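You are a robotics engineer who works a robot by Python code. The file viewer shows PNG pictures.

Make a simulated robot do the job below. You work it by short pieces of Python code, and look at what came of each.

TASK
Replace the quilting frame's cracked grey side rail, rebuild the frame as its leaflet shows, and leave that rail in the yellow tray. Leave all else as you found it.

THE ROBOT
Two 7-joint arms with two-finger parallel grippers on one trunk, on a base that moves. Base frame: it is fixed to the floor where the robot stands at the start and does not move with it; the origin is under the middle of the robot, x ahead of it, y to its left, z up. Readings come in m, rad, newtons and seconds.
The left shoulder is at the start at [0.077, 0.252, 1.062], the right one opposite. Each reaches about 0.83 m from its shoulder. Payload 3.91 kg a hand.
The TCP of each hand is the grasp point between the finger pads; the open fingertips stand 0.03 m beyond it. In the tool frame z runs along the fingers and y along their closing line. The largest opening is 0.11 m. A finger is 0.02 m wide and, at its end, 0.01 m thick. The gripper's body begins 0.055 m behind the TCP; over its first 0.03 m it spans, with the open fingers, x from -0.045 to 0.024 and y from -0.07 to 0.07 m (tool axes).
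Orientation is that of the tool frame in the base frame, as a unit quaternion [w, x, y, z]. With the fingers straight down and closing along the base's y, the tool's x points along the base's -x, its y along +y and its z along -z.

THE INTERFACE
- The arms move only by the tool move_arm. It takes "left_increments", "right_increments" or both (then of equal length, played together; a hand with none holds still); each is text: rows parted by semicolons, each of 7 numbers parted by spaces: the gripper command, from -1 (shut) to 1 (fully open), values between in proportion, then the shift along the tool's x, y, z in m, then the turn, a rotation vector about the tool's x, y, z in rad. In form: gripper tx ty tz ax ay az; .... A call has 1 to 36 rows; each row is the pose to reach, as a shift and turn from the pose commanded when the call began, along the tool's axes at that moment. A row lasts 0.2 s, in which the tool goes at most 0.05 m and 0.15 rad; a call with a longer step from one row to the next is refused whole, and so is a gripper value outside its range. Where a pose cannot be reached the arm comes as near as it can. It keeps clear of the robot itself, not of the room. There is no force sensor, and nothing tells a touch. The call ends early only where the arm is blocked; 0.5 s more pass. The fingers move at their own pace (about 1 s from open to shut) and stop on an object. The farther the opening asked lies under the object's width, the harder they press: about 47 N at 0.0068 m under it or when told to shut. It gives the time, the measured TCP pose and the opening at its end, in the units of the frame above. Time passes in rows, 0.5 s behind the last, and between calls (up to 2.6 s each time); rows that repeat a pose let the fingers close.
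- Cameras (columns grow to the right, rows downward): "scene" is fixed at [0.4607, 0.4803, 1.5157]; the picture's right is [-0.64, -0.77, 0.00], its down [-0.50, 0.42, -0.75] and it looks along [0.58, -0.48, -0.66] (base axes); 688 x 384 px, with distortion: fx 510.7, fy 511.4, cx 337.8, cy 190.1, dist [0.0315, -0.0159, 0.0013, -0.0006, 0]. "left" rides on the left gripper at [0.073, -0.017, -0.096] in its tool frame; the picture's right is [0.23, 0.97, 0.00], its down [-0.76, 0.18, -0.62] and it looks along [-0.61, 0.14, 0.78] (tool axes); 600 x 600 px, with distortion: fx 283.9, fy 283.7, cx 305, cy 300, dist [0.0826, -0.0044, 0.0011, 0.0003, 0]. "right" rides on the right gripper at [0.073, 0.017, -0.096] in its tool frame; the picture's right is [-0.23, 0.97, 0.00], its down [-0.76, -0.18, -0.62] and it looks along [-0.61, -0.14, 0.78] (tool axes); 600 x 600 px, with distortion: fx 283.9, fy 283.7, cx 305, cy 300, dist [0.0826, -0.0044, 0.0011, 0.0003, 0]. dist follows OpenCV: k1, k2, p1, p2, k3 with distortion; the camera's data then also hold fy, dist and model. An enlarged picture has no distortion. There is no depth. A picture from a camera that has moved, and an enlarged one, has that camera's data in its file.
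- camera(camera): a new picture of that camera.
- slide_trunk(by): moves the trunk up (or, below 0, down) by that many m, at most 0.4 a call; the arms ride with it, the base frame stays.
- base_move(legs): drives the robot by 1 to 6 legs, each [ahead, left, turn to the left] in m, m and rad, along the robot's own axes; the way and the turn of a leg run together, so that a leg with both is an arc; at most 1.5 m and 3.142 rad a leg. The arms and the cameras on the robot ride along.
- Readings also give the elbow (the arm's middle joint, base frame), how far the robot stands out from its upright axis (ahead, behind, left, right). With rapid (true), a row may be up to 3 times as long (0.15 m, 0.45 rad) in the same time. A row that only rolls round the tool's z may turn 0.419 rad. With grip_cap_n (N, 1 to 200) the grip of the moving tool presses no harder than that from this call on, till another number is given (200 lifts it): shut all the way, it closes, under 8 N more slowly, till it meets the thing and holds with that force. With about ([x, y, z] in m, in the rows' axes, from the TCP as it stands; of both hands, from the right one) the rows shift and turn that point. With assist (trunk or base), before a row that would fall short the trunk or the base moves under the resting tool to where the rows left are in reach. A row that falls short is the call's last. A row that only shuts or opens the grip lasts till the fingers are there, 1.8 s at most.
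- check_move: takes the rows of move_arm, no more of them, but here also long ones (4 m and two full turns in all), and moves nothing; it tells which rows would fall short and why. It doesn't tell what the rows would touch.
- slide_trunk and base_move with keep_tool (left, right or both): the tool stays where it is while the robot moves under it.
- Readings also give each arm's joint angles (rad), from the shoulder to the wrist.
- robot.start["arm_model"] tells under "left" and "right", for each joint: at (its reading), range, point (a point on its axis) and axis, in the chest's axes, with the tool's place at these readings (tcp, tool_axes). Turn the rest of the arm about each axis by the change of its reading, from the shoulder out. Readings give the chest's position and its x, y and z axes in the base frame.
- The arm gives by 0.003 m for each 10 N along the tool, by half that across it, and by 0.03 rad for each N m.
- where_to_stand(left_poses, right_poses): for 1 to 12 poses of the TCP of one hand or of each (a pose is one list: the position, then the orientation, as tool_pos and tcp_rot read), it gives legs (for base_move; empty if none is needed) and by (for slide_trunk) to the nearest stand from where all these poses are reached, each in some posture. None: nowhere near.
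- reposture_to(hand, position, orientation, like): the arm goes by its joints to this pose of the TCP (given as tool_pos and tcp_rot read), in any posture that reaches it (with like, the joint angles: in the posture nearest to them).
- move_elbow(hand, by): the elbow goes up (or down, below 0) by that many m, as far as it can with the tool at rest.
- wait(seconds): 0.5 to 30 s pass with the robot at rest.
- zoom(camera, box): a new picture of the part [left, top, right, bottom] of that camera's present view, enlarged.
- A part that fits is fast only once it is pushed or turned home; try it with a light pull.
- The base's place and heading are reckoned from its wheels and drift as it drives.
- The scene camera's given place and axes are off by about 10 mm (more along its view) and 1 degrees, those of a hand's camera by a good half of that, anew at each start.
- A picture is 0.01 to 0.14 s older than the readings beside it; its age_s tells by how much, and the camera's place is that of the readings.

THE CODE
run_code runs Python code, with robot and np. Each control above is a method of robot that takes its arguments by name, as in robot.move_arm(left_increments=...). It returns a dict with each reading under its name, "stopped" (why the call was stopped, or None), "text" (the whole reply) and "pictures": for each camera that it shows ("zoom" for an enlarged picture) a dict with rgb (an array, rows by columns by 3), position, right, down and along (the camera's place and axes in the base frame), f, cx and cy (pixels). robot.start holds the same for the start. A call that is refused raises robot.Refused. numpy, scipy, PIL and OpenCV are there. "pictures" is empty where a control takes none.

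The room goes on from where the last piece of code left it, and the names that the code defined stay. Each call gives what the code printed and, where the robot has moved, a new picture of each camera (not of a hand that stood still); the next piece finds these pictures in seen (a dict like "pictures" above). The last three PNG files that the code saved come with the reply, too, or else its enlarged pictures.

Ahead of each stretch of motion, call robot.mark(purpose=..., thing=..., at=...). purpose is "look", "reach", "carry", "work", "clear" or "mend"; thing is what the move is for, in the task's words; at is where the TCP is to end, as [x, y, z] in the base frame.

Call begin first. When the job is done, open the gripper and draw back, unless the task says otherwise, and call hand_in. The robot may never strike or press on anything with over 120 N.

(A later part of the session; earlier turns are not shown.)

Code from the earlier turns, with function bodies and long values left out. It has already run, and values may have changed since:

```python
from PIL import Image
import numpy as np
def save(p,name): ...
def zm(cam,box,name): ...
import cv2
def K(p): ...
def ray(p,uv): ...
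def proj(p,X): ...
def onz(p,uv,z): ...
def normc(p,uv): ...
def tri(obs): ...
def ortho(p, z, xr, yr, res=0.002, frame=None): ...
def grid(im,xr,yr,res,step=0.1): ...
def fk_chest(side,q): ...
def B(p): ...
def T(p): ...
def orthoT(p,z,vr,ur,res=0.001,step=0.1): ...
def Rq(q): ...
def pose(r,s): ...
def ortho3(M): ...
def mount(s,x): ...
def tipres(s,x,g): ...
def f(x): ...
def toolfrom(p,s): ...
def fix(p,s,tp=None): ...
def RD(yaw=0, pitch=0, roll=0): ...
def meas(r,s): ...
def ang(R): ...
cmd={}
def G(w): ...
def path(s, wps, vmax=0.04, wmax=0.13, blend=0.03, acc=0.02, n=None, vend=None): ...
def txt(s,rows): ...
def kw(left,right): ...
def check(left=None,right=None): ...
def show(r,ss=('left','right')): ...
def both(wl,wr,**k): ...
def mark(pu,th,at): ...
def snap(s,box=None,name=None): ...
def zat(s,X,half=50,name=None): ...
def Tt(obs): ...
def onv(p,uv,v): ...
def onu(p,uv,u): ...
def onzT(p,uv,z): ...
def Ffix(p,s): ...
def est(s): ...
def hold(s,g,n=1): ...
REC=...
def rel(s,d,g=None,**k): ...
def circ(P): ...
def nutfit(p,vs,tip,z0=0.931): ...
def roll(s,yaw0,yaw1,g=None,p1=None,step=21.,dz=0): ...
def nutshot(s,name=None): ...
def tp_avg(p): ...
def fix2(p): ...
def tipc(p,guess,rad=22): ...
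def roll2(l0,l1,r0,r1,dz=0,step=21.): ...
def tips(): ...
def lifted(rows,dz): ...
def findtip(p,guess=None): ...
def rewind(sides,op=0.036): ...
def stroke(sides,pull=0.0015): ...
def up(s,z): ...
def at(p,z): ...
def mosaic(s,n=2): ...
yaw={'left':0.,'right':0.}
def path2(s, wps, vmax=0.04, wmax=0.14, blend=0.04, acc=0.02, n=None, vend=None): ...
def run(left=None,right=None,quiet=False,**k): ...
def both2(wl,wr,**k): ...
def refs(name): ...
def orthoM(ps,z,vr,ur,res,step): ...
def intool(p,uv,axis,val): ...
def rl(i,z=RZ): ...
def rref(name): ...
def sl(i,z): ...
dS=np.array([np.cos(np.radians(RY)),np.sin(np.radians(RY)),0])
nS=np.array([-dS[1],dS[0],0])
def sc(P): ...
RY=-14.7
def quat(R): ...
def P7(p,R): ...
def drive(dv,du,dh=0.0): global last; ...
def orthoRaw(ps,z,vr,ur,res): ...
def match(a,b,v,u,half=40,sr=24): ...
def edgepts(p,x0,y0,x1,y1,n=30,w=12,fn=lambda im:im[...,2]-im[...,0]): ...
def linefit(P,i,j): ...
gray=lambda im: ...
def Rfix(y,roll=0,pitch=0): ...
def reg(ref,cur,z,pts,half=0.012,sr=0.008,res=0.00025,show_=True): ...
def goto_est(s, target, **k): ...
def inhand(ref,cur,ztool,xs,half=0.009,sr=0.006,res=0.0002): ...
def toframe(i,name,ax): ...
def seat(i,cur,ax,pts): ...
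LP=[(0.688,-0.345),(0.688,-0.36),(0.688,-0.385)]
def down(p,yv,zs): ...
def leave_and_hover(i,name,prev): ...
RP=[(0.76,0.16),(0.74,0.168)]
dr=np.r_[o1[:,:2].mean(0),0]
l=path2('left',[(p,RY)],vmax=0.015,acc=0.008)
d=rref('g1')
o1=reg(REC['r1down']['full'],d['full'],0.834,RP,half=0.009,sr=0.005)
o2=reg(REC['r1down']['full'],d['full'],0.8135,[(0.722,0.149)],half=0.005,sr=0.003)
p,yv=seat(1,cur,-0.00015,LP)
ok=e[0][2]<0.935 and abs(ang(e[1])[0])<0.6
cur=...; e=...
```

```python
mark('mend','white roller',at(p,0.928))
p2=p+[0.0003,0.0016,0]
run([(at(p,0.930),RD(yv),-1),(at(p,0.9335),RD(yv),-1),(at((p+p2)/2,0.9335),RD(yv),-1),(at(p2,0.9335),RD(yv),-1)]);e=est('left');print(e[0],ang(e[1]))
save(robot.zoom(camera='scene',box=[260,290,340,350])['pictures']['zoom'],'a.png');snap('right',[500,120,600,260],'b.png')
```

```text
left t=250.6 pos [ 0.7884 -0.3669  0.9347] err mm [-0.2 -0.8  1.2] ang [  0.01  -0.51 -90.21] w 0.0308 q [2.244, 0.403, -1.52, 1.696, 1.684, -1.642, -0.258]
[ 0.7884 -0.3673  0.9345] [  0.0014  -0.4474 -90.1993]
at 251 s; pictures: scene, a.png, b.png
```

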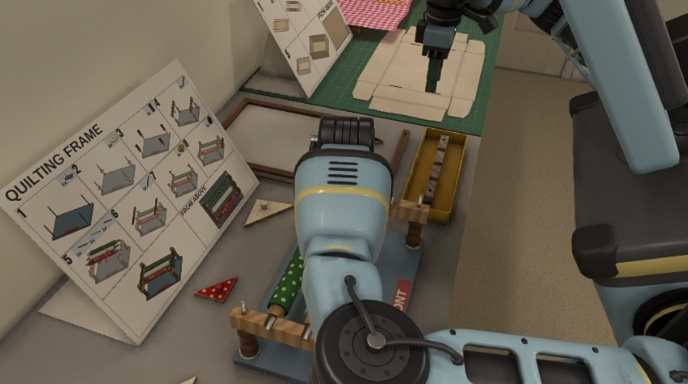

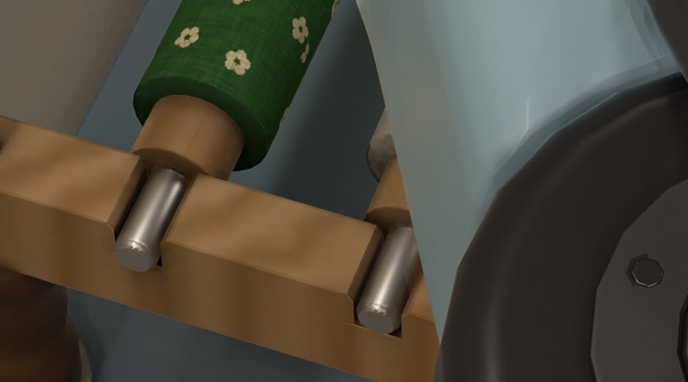

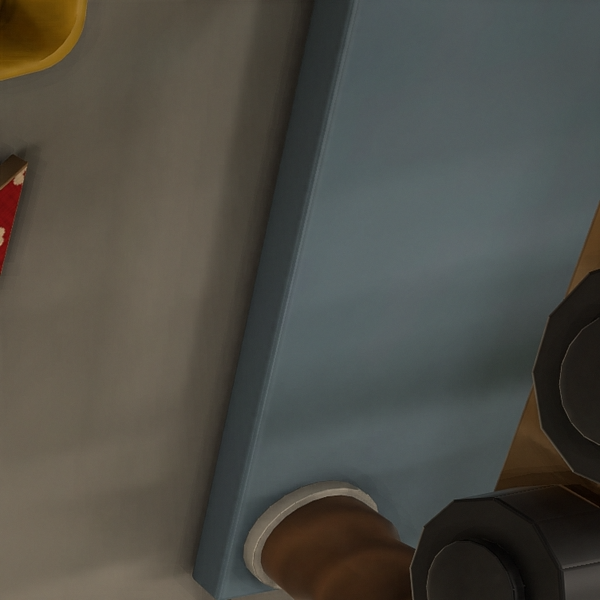

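```python
zs=robot.zoom(camera='scene',box=[250,285,370,365])['pictures']['zoom'];z0=REC['r0down']['sc']
Image.fromarray(cv2.resize(np.vstack([z0['rgb'][120:300,90:400],zs['rgb'][120:300,90:400]]),None,fx=3,fy=3,interpolation=cv2.INTER_CUBIC)).save('a.png')
print(onzT(z0,[(320,262),(320,252)],0.9047))
```

```text
[[ 0.8018 -0.2224  0.9047]
 [ 0.8028 -0.2255  0.9047]]
at 251 s; pictures: a.png
```

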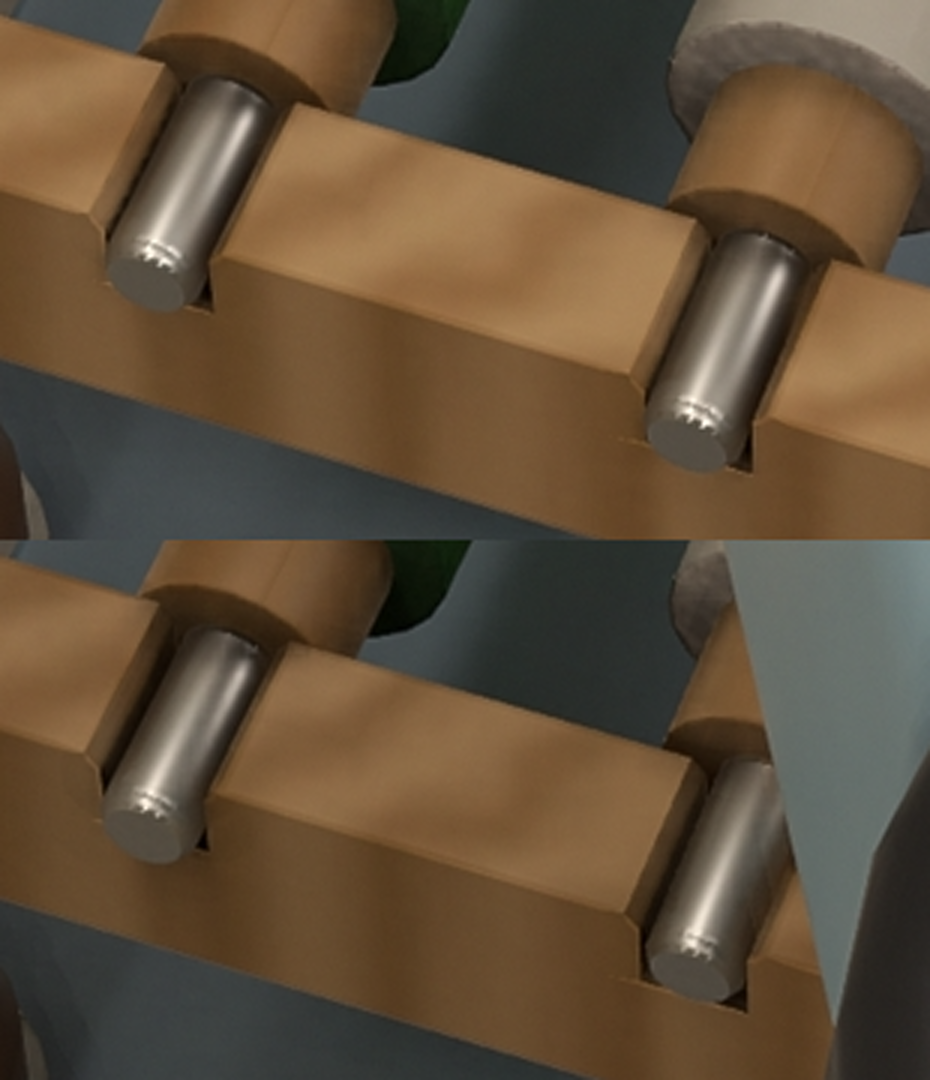

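```python
p3=p+[0.0003,0.0026,0]
run([(at(p2,0.936),RD(yv),-1),(at(p3,0.9365),RD(yv),-1),(at(p3,0.9365),RD(yv),-1),(at(p3,0.934),RD(yv),-1),(at(p3,0.9325),RD(yv),-1)]);e=est('left');print(e[0],ang(e[1]))
zs=robot.zoom(camera='scene',box=[250,285,370,365])['pictures']['zoom']
Image.fromarray(cv2.resize(np.vstack([z0['rgb'][120:300,90:400],zs['rgb'][120:300,90:400]]),None,fx=3,fy=3,interpolation=cv2.INTER_CUBIC)).save('a.png');snap('right',[500,120,600,260],'b.png')
```

```text
left t=251.8 pos [ 0.7897 -0.3658  0.9328] err mm [ 1.1 -0.7  0.3] ang [  0.     0.   -90.11] w 0.0308 q [2.243, 0.405, -1.522, 1.696, 1.681, -1.648, -0.26]
[ 0.7895 -0.3664  0.9328] [  0.0175   0.0041 -90.1829]
at 252 s; pictures: scene, a.png, b.png
```

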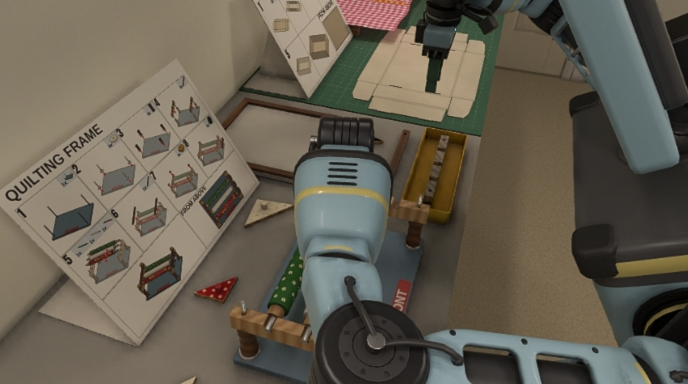

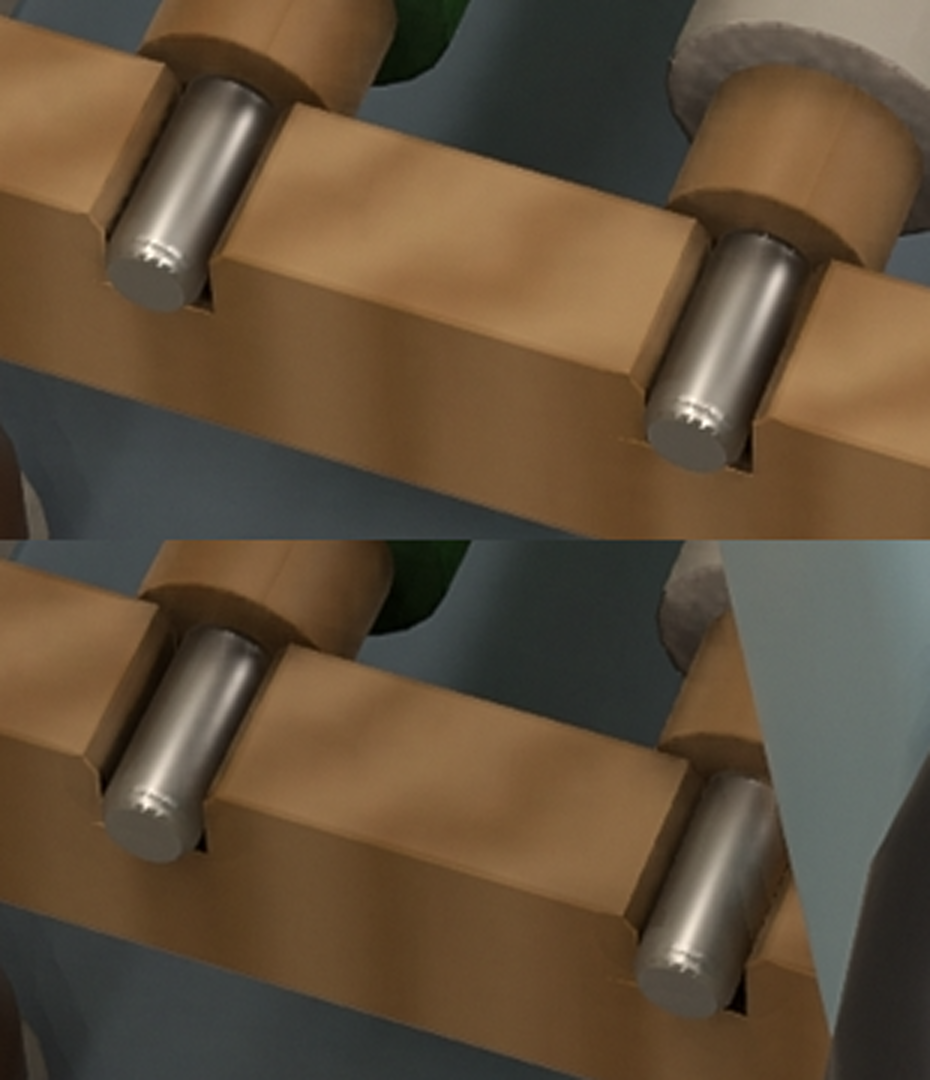

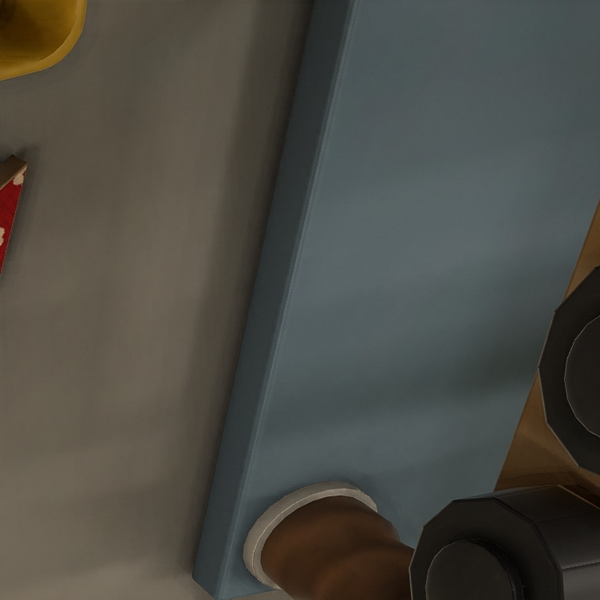

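```python
mark('work','white roller',at(p3,0.928))
p=p3+[-0.0004,-0.0003,0]
e=down(p,yv,(0.931,0.9295,0.928,0.9265,0.9255))
snap('right',[500,120,600,260],'b.png');save(robot.zoom(camera='scene',box=[260,290,340,350])['pictures']['zoom'],'a.png')
```

```text
left t=253.1 pos [ 0.7882 -0.3657  0.9263] err mm [ 0.  -0.3  0.8] ang [ -0.06   0.36 -90.11] w 0.0308 q [2.251, 0.401, -1.546, 1.7, 1.682, -1.634, -0.258]
[ 0.7886 -0.3657  0.927 ] [ -0.0639   0.4174 -90.2065]
at 253 s; pictures: scene, left, b.png, a.png
```

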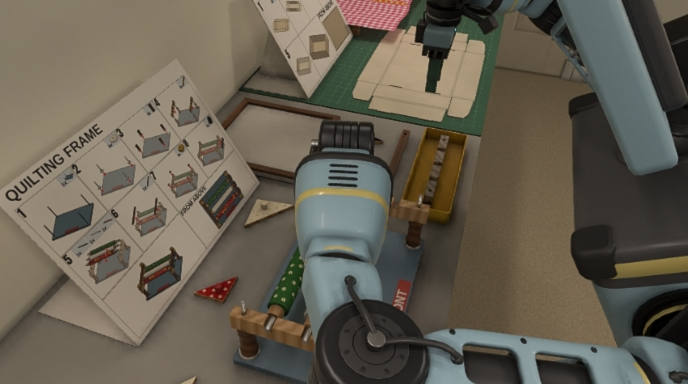

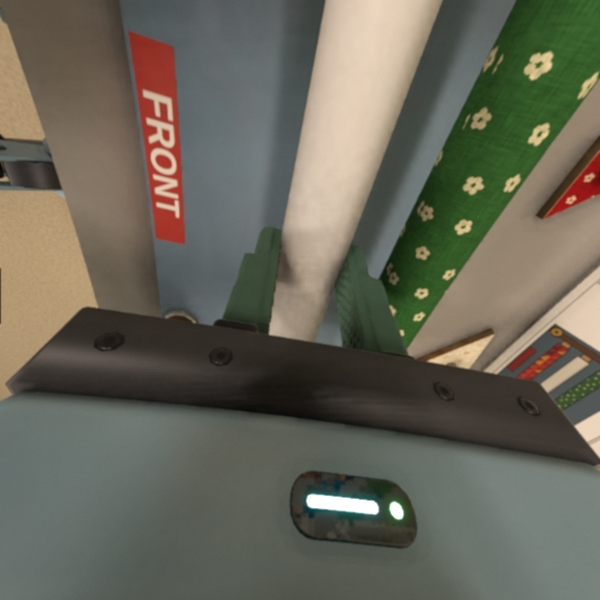

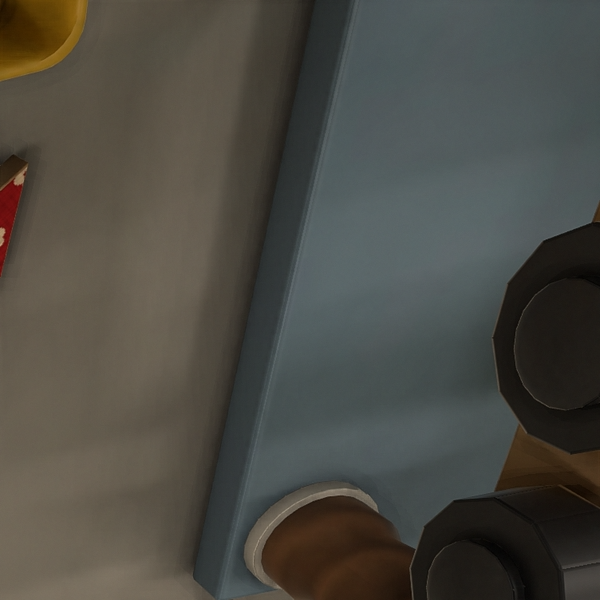

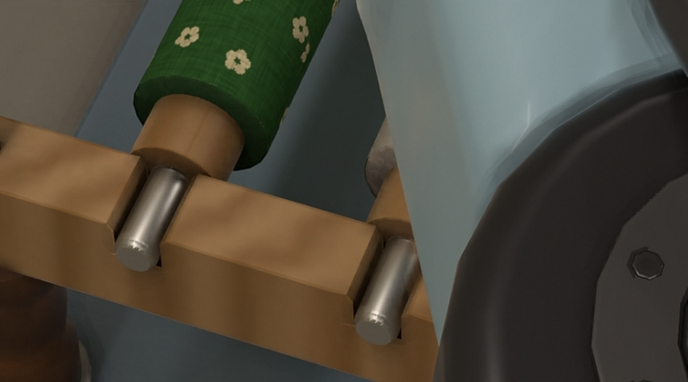

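```python
cur=leave_and_hover(0,'red roller','white roller')
save(robot.zoom(camera='scene',box=[295,160,440,240])['pictures']['zoom'],'b.png')
RP0=[(0.76,0.162),(0.74,0.168)]
o1=reg(REC['r0free']['full'],cur,0.835,RP0,half=0.008,sr=0.005)
```

```text
every row is in reach
 left t=258.2 pos [0.8069 0.1526 0.8744] err mm [ 1.1  0.5 -0.6] ang [  0.04   0.23 -14.67] w 0.0394 q [2.129, 1.264, -1.557, 1.276, 1.564, -1.585, -0.227]
[0.8064 0.1524 0.8745] [  0.0341   0.245  -14.6737]
reg mm [[-0.75, 1.5, 0.99], [-1.0, 1.5, 0.99]]
at 258 s; pictures: scene, left, b.png
```

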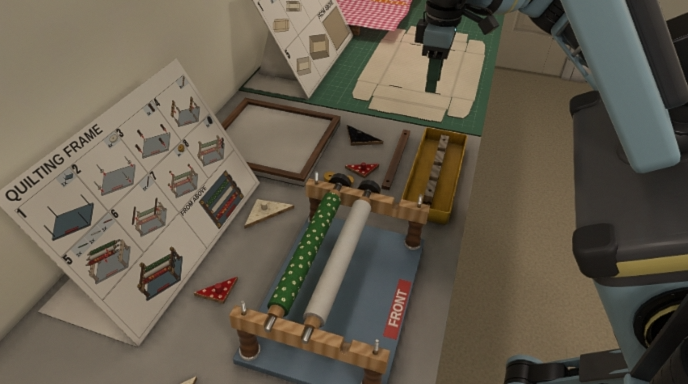

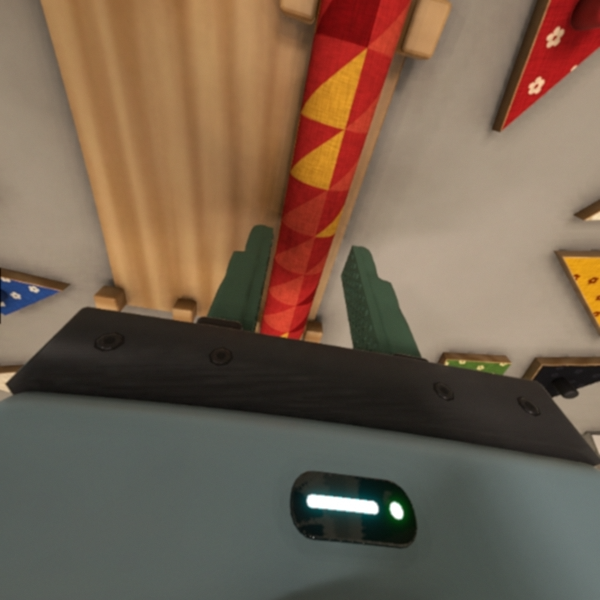

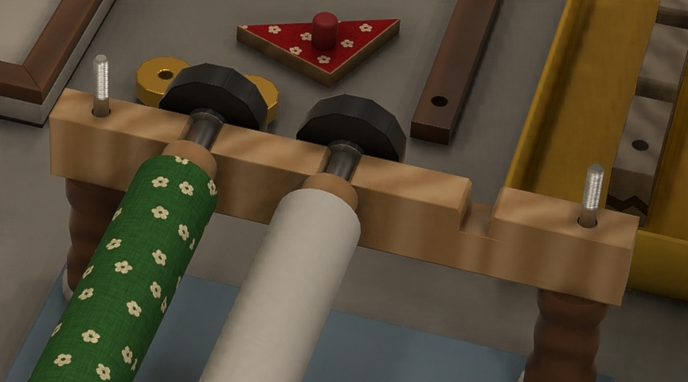

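```python
dr=np.r_[o1[:,:2].mean(0),0]
p=goto_est('left',REC['r0down']['est'][0]+dr);p[2]=0.842
l=path2('left',[(p,RY)],vmax=0.015,acc=0.008)
run(l+[(l[-1][0],l[-1][1],-1)]);d=rref('g0')
ih=inhand(REC['r0seat']['full'],d['full'],0.007,[0.075,0.06,0.04])
ax=ih[:2,0].mean()/1000-0.0007
DRF=np.array([0,0.0015,0])
cur=toframe(0,'red roller',ax)
LP0=[(0.688,-0.345),(0.688,-0.36),(0.688,-0.385)]
o=reg(REC['r0seat']['full'],cur,0.813,LP0,half=0.011);o2=reg(REC['r0up']['full'],cur,0.813,LP0,half=0.011)
tg=REC['r0seat']['est'][0]+np.r_[o[:,:2].mean(0),0]-[0,ax,0];print(tg,est('left')[0])
```

```text
left t=259.8 pos [0.8053 0.1508 0.8417] err mm [ 1.4 -1.  -0.3] ang [  0.04   0.23 -14.67] w 0.0306 q [2.059, 1.269, -1.564, 1.286, 1.566, -1.508, -0.222]
g0 [0.8043 0.1513 0.8422] [  0.01   0.26 -14.69]
in-hand shift mm (tool x, y, score) [[-0.4, -1.0, 1.0], [-0.6, -1.0, 0.99], [-0.4, -0.8, 0.98]]
every row is in reach
 left t=264.4 pos [ 0.7357 -0.3669  0.9494] err mm [ 0.9 -0.3  0.9] ang [  0.1    0.05 -89.85] w 0.0306 q [2.271, 0.44, -1.503, 1.89, 1.728, -1.651, -0.094]
[ 0.7354 -0.3666  0.949 ] [  0.1315   0.0841 -89.918 ]
reg mm [[-1.0, 1.0, 0.99], [-1.0, 1.0, 0.99], [-1.0, 1.0, 0.98]]
reg mm [[-1.5, 2.25, 0.99], [-1.5, 2.25, 0.99], [-1.5, 2.25, 0.99]]
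[ 0.7339 -0.3671  0.9272] [ 0.7354 -0.3666  0.949 ]
at 264 s; pictures: scene, left, 750_zoom.png, 752_zoom.png
```

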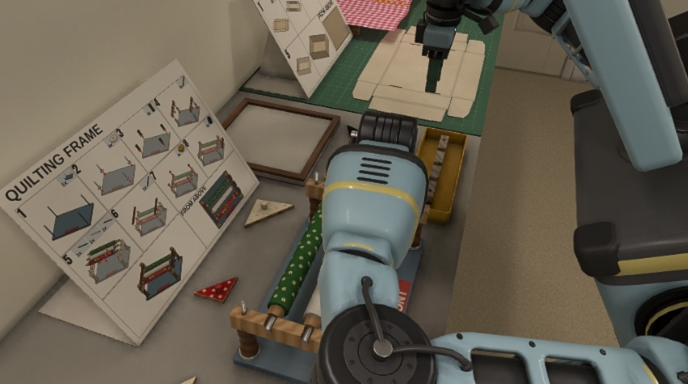

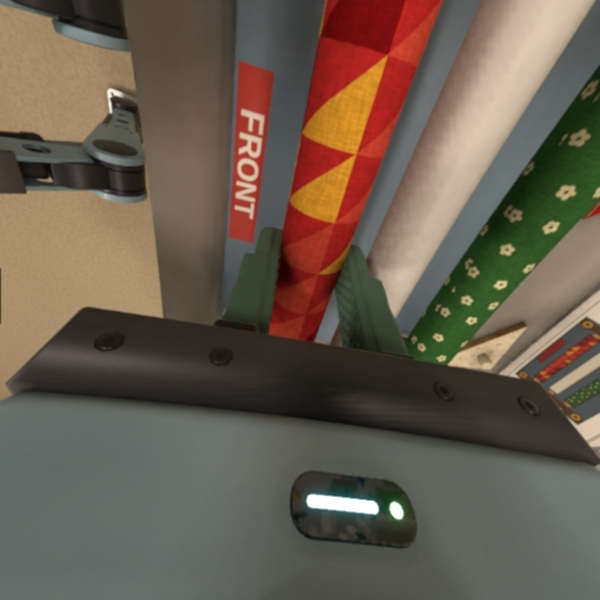

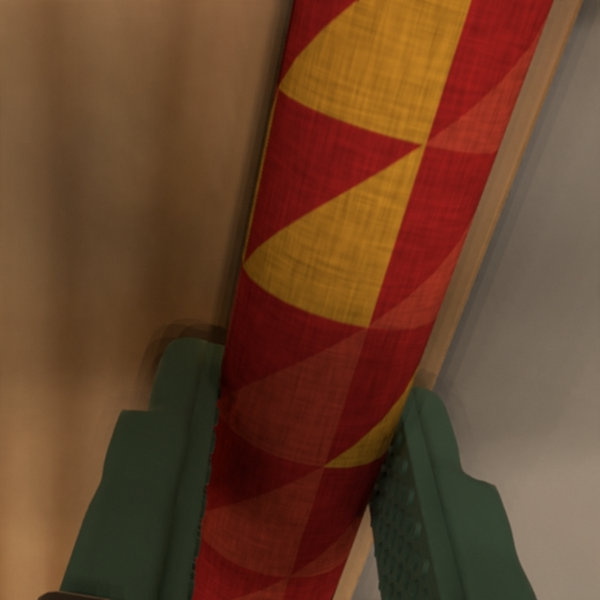

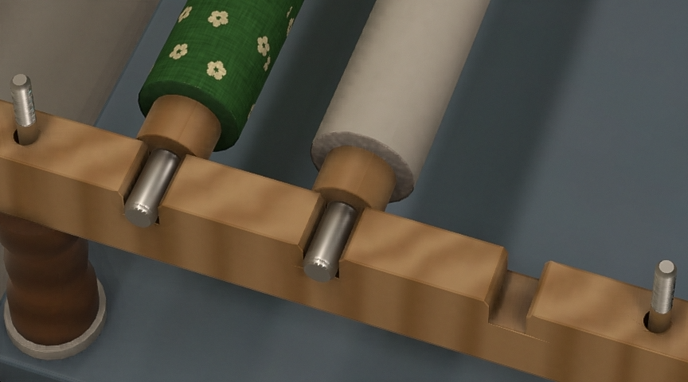

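```python
mark('work','red roller',tg)
p=cmd['left'][0]+[-0.0013,-0.0002,0];yv=yaw['left']-0.3
zh=snap('left',[200,0,460,260])
e=down(p,yv,(0.947,0.9445,0.942,0.9395,0.937))
zh2=snap('left',[200,0,460,260])
def flow(a,b):
    ga=cv2.cvtColor(a['rgb'],cv2.COLOR_RGB2GRAY).astype(np.float32);gb=cv2.cvtColor(b['rgb'],cv2.COLOR_RGB2GRAY).astype(np.float32)
    for (x,y) in ((420,130),(345,360),(300,500)):
        m=cv2.matchTemplate(gb[y-50:y+50,x-50:x+50],ga[y-30:y+30,x-30:x+30],cv2.TM_CCOEFF_NORMED);yy,xx=np.unravel_index(m.argmax(),m.shape);print((xx-20,yy-20,round(float(m.max()),2)),end=' ')
    print()
flow(zh,zh2)
Image.fromarray(np.hstack([zh['rgb'],zh2['rgb']])).save('a.png');snap('right',[480,0,600,200],'b.png')
```

```text
left t=265.7 pos [ 0.7352 -0.3675  0.9366] err mm [ 1.6 -0.7 -0.4] ang [  0.05   0.16 -90.36] w 0.0306 q [2.251, 0.44, -1.515, 1.901, 1.707, -1.639, -0.094]
[ 0.7352 -0.3673  0.9374] [  0.0475   0.1547 -90.4432]
(np.int64(0), np.int64(0), 1.0) (np.int64(0), np.int64(0), 1.0) (np.int64(0), np.int64(0), 1.0)
at 266 s; pictures: scene, left, a.png, b.png
```

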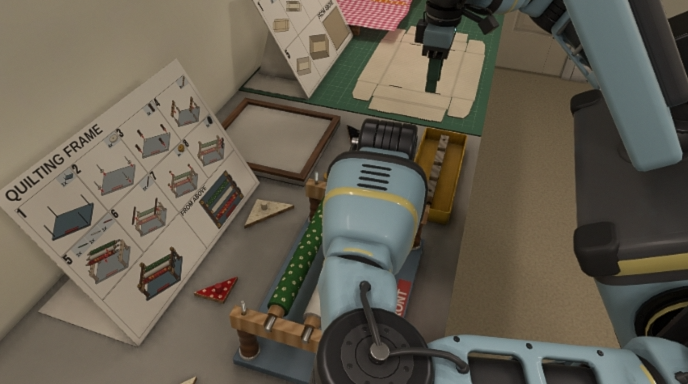

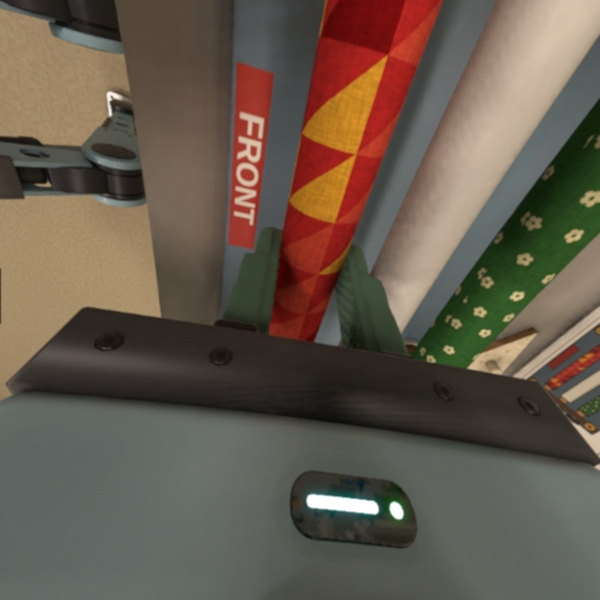

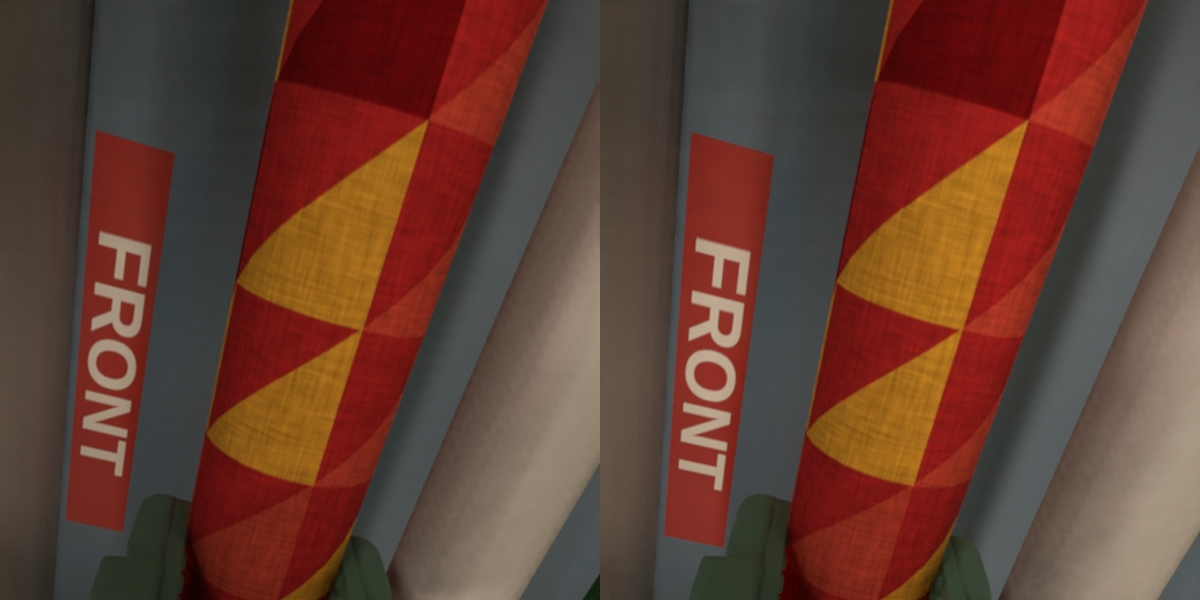

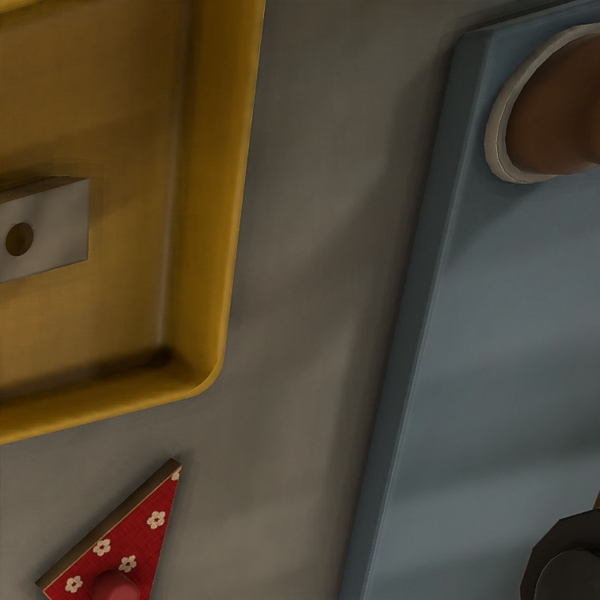

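```python
e=down(p+[-0.0005,0,0],yv,(0.934,0.931,0.9285,0.9265,0.9255))
zh3=snap('left',[200,0,460,260]);flow(zh,zh3)
if e[0][2]<0.929:
    mark('clear','red roller',at(cmd['left'][0],1.0))
    run([(at(cmd['left'][0],0.927),cmd['left'][1],-1),(at(cmd['left'][0],0.927),cmd['left'][1],G(0.039))],quiet=True)
    DR=np.array([-0.0007,0.0015,0])
    tl=REC['capfree']['left']['est'][0]+DR;tr=REC['capfree']['right']['est'][0]+DR
    offR=est('right')[0]-cmd['right'][0];print('offR',offR)
    mark('reach','cap strips',tl)
    l,r_=both2([(up('left',1.005),-90),(at(tl,0.99),0,G(0.032)),(at(tl,0.86),0)],[(at(tr,0.98),-80,G(0.032)),(at(tr,0.92),-90),(at(tr,0.86),-90)],vend=0.012)
    check(l,r_);run(l,r_)
    cl=snap('left');cr=snap('right')
    save(robot.zoom(camera='scene',box=[295,160,440,240])['pictures']['zoom'],'b.png')
    ol=reg(REC['capfree']['left']['full'],cl,0.8075,[(0.696,-0.12)],half=0.012,sr=0.005)
    orr=reg(REC['capfree']['right']['full'],cr,0.8075,[(0.80,-0.625)],half=0.014,sr=0.005)
    print(est('left')[0],est('right')[0])
```

```text
left t=266.8 pos [ 0.7349 -0.3669  0.9264] err mm [ 1.8 -0.   0.9] ang [ -0.05   0.1  -90.36] w 0.0306 q [2.232, 0.442, -1.525, 1.909, 1.686, -1.627, -0.091]
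[ 0.7337 -0.3672  0.9267] [ -0.0216   0.1418 -90.3912]
(np.int64(0), np.int64(0), 1.0) (np.int64(0), np.int64(0), 1.0) (np.int64(0), np.int64(0), 0.99) 
offR [-0.0004  0.0002  0.0024]
every row is in reach
 left t=272.2 pos [ 0.7629 -0.1187  0.8604] err mm [-0.   0.3  0.4] ang [-0.11  0.03 -0.18] w 0.0326 q [2.189, 1.091, -1.674, 1.981, 1.573, -1.51, 0.901]
 right t=272.2 pos [ 0.7779 -0.6867  0.862 ] err mm [-2.3 -0.1  2. ] ang [ -0.16   0.05 -90.11] w 0.0329 q [2.238, 0.897, -1.735, 1.901, -1.534, 1.473, -0.586]
reg mm [[-0.75, 1.5, 0.97]]
reg mm [[-0.25, 1.0, 0.98]]
[ 0.7624 -0.1192  0.8607] [ 0.7783 -0.6862  0.8618]
at 272 s; pictures: scene, right, left, b.png
```

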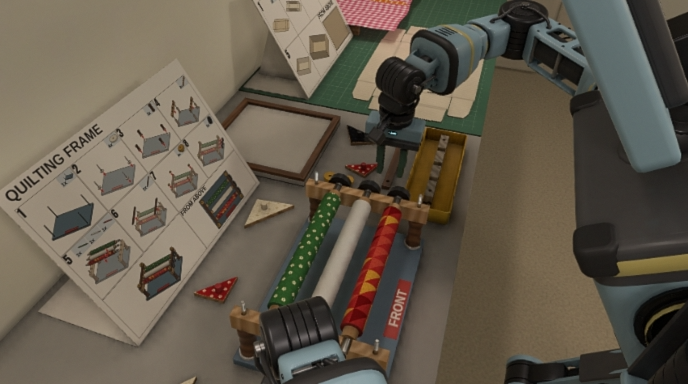

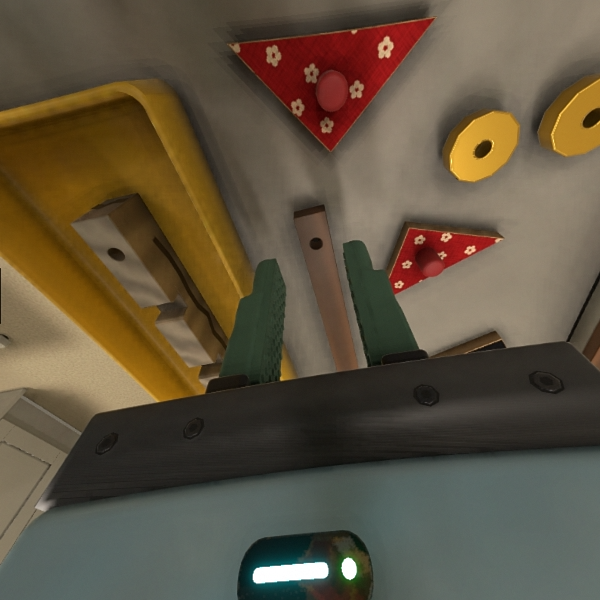

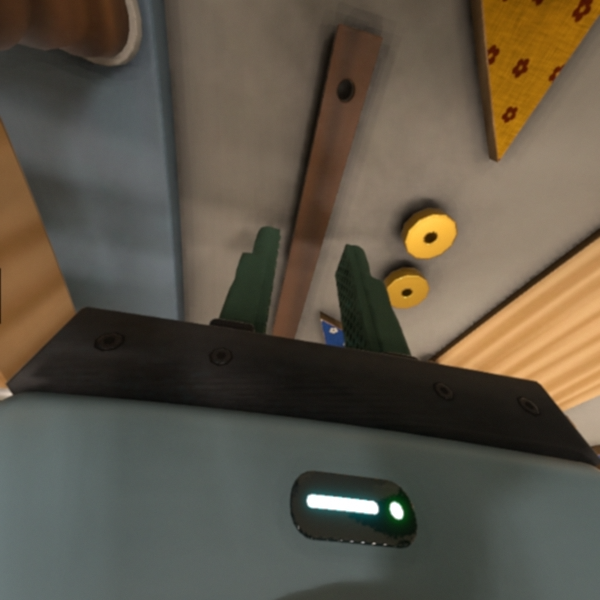

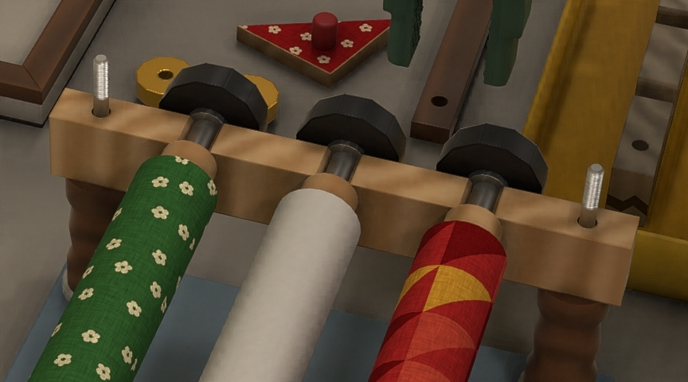

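```python
tl=REC['capfree']['left']['est'][0]+np.r_[ol[0,:2],0];tr=REC['capfree']['right']['est'][0]+np.r_[orr[0,:2],0]
pl=goto_est('left',at(tl,0.8298));pr=goto_est('right',at(tr,0.8305));print(pl,pr)
l,r_=both2([(at(pl,0.845),0),(pl,0)],[(at(pr,0.845),-89.8),(pr,-89.8)],vmax=0.015,acc=0.008,vend=0.004,blend=0.005)
run(l+[(l[-1][0],l[-1][1],-1)],r_+[(r_[-1][0],r_[-1][1],-1)])
d=refs('cap_re')
Image.fromarray(np.vstack([np.hstack([x['left']['z'][0]['rgb'],x['left']['z'][1]['rgb'],x['right']['z'][0]['rgb']]) for x in (REC['cap31'],d)])).save('a.png')
```

```text
[ 0.7634 -0.1188  0.8291] [ 0.7827 -0.6876  0.8287]
 left t=274.2 pos [ 0.7642 -0.1181  0.8306] err mm [0.8 0.6 1.5] ang [-0.11  0.03 -0.18] w 0.0166 q [2.129, 1.084, -1.693, 1.969, 1.518, -1.456, 0.899]
 right t=274.2 pos [ 0.7801 -0.6872  0.8317] err mm [-2.6  0.4  3. ] ang [ -0.16   0.05 -90.  ] w 0.0165 q [2.204, 0.885, -1.782, 1.885, -1.574, 1.41, -0.59]
cap_re [ 0.7637 -0.1184  0.8304] [ 0.7805 -0.6874  0.8316]
at 274 s; pictures: scene, right, left, a.png
```

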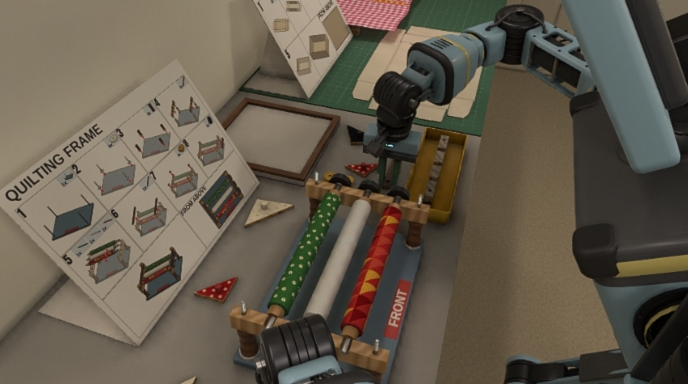

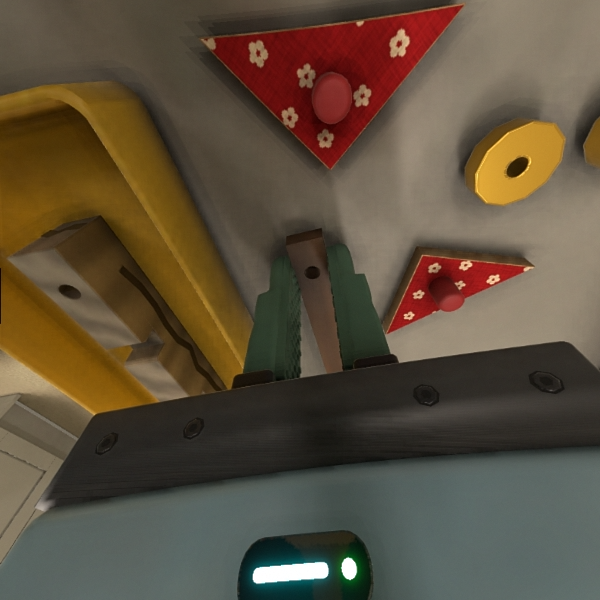

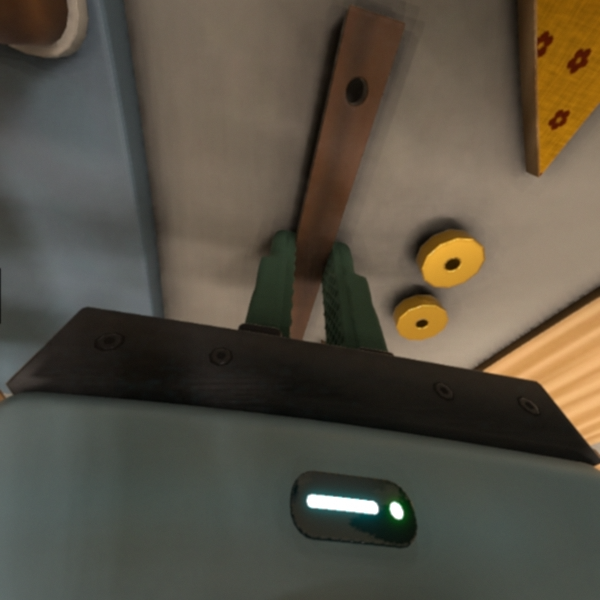

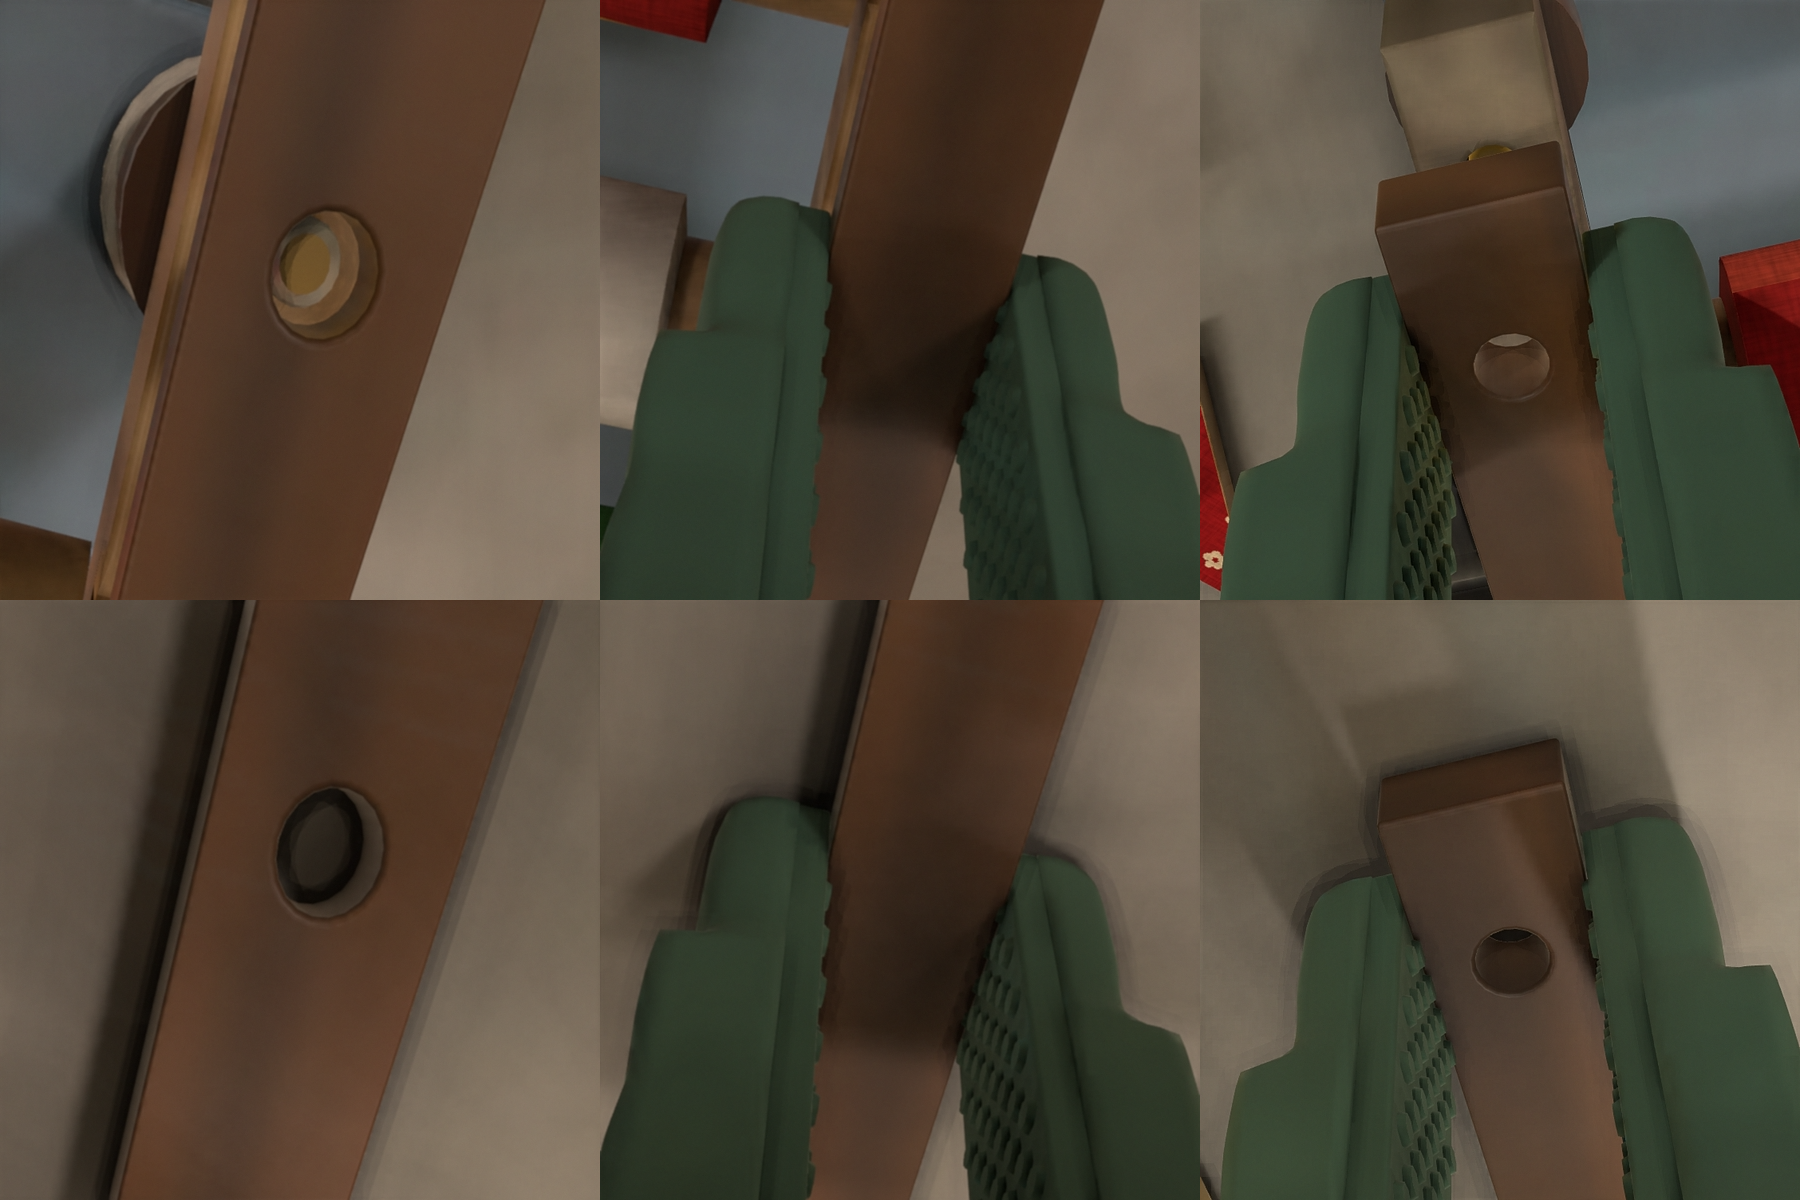

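```python
hl0=intool(REC['cap31']['left']['z'][0],(326,275),2,0.0226)[0];hl1=intool(d['left']['z'][0],(330,252),2,0.023)[0]
hr0=intool(REC['cap31']['right']['z'][0],(312,366),2,0.0225)[0];hr1=intool(d['right']['z'][0],(312,360),2,0.0232)[0];print(hl0,hl1,hr0,hr1)
DRc=np.array([-0.0005,0.0015,0])
tl=REC['cap31']['left']['est'][0]+DRc+[hl1[0]-hl0[0],0,0];tr=REC['cap31']['right']['est'][0]+DRc+[hr1[0]-hr0[0],0,0]
OFFR=np.array([-0.0015,0.0002,0.002])
mark('carry','cap strips',tl)
l,r_=both2([(up('left',0.995),0),(at(tl,1.0),-0.3),(at(tl,0.9765),-0.3)],[(up('right',0.93),-90),(up('right',1.0),-75),(at(tr-OFFR,1.003),-0.4),(at(tr-OFFR,0.976),-0.4)],vend=0.008,blend=0.025)
check(l,r_);run(l,r_)
d=refs('cap_h')
ol=reg(REC['cap31']['left']['full'],d['left']['full'],0.813,[(0.69,-0.31),(0.688,-0.335)],half=0.011,sr=0.005)
orr=reg(REC['cap31']['right']['full'],d['right']['full'],0.813,[(0.688,-0.42),(0.688,-0.385)],half=0.011,sr=0.005)
Image.fromarray(np.vstack([np.hstack([x['left']['z'][0]['rgb'],x['right']['z'][0]['rgb']]) for x in (REC['cap31'],d)])).save('a.png');save(d['scene'],'b.png')
save(robot.zoom(camera='scene',box=[215,270,315,350])['pictures']['zoom'],'c.png')
print(ang(d['left']['est'][1]),ang(d['right']['est'][1]))
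```

```text
[ 0.0659 -0.0001  0.0226] [ 0.0672 -0.0003  0.023 ] [0.0011 0.0001 0.0225] [0.0014 0.0002 0.0232]
every row is in reach
 left t=278.4 pos [ 0.7633 -0.2145  0.9788] err mm [ 0.7 -0.8  2.3] ang [-0.11  0.03 -0.18] w 0.0166 q [2.37, 0.836, -1.56, 1.936, 1.789, -1.689, 1.126]
 right t=278.4 pos [ 0.6965 -0.5132  0.9786] err mm [-1.1 -0.6  2.6] ang [-0.19  0.18 -0.55] w 0.0165 q [2.356, 0.496, -1.494, 2.018, -1.307, 1.653, -1.607]
cap_h [ 0.7633 -0.215   0.9785] [ 0.6966 -0.5127  0.9785]
reg mm [[1.5, 0.25, 0.99], [1.5, 0.25, 0.99]]
reg mm [[-0.25, 0.5, 0.99], [-0.5, 0.5, 1.0]]
[-0.0637  0.0038 -0.272 ] [-0.1473  0.1875 -0.5245]
at 278 s; pictures: scene, right, left, a.png, b.png, c.png
```

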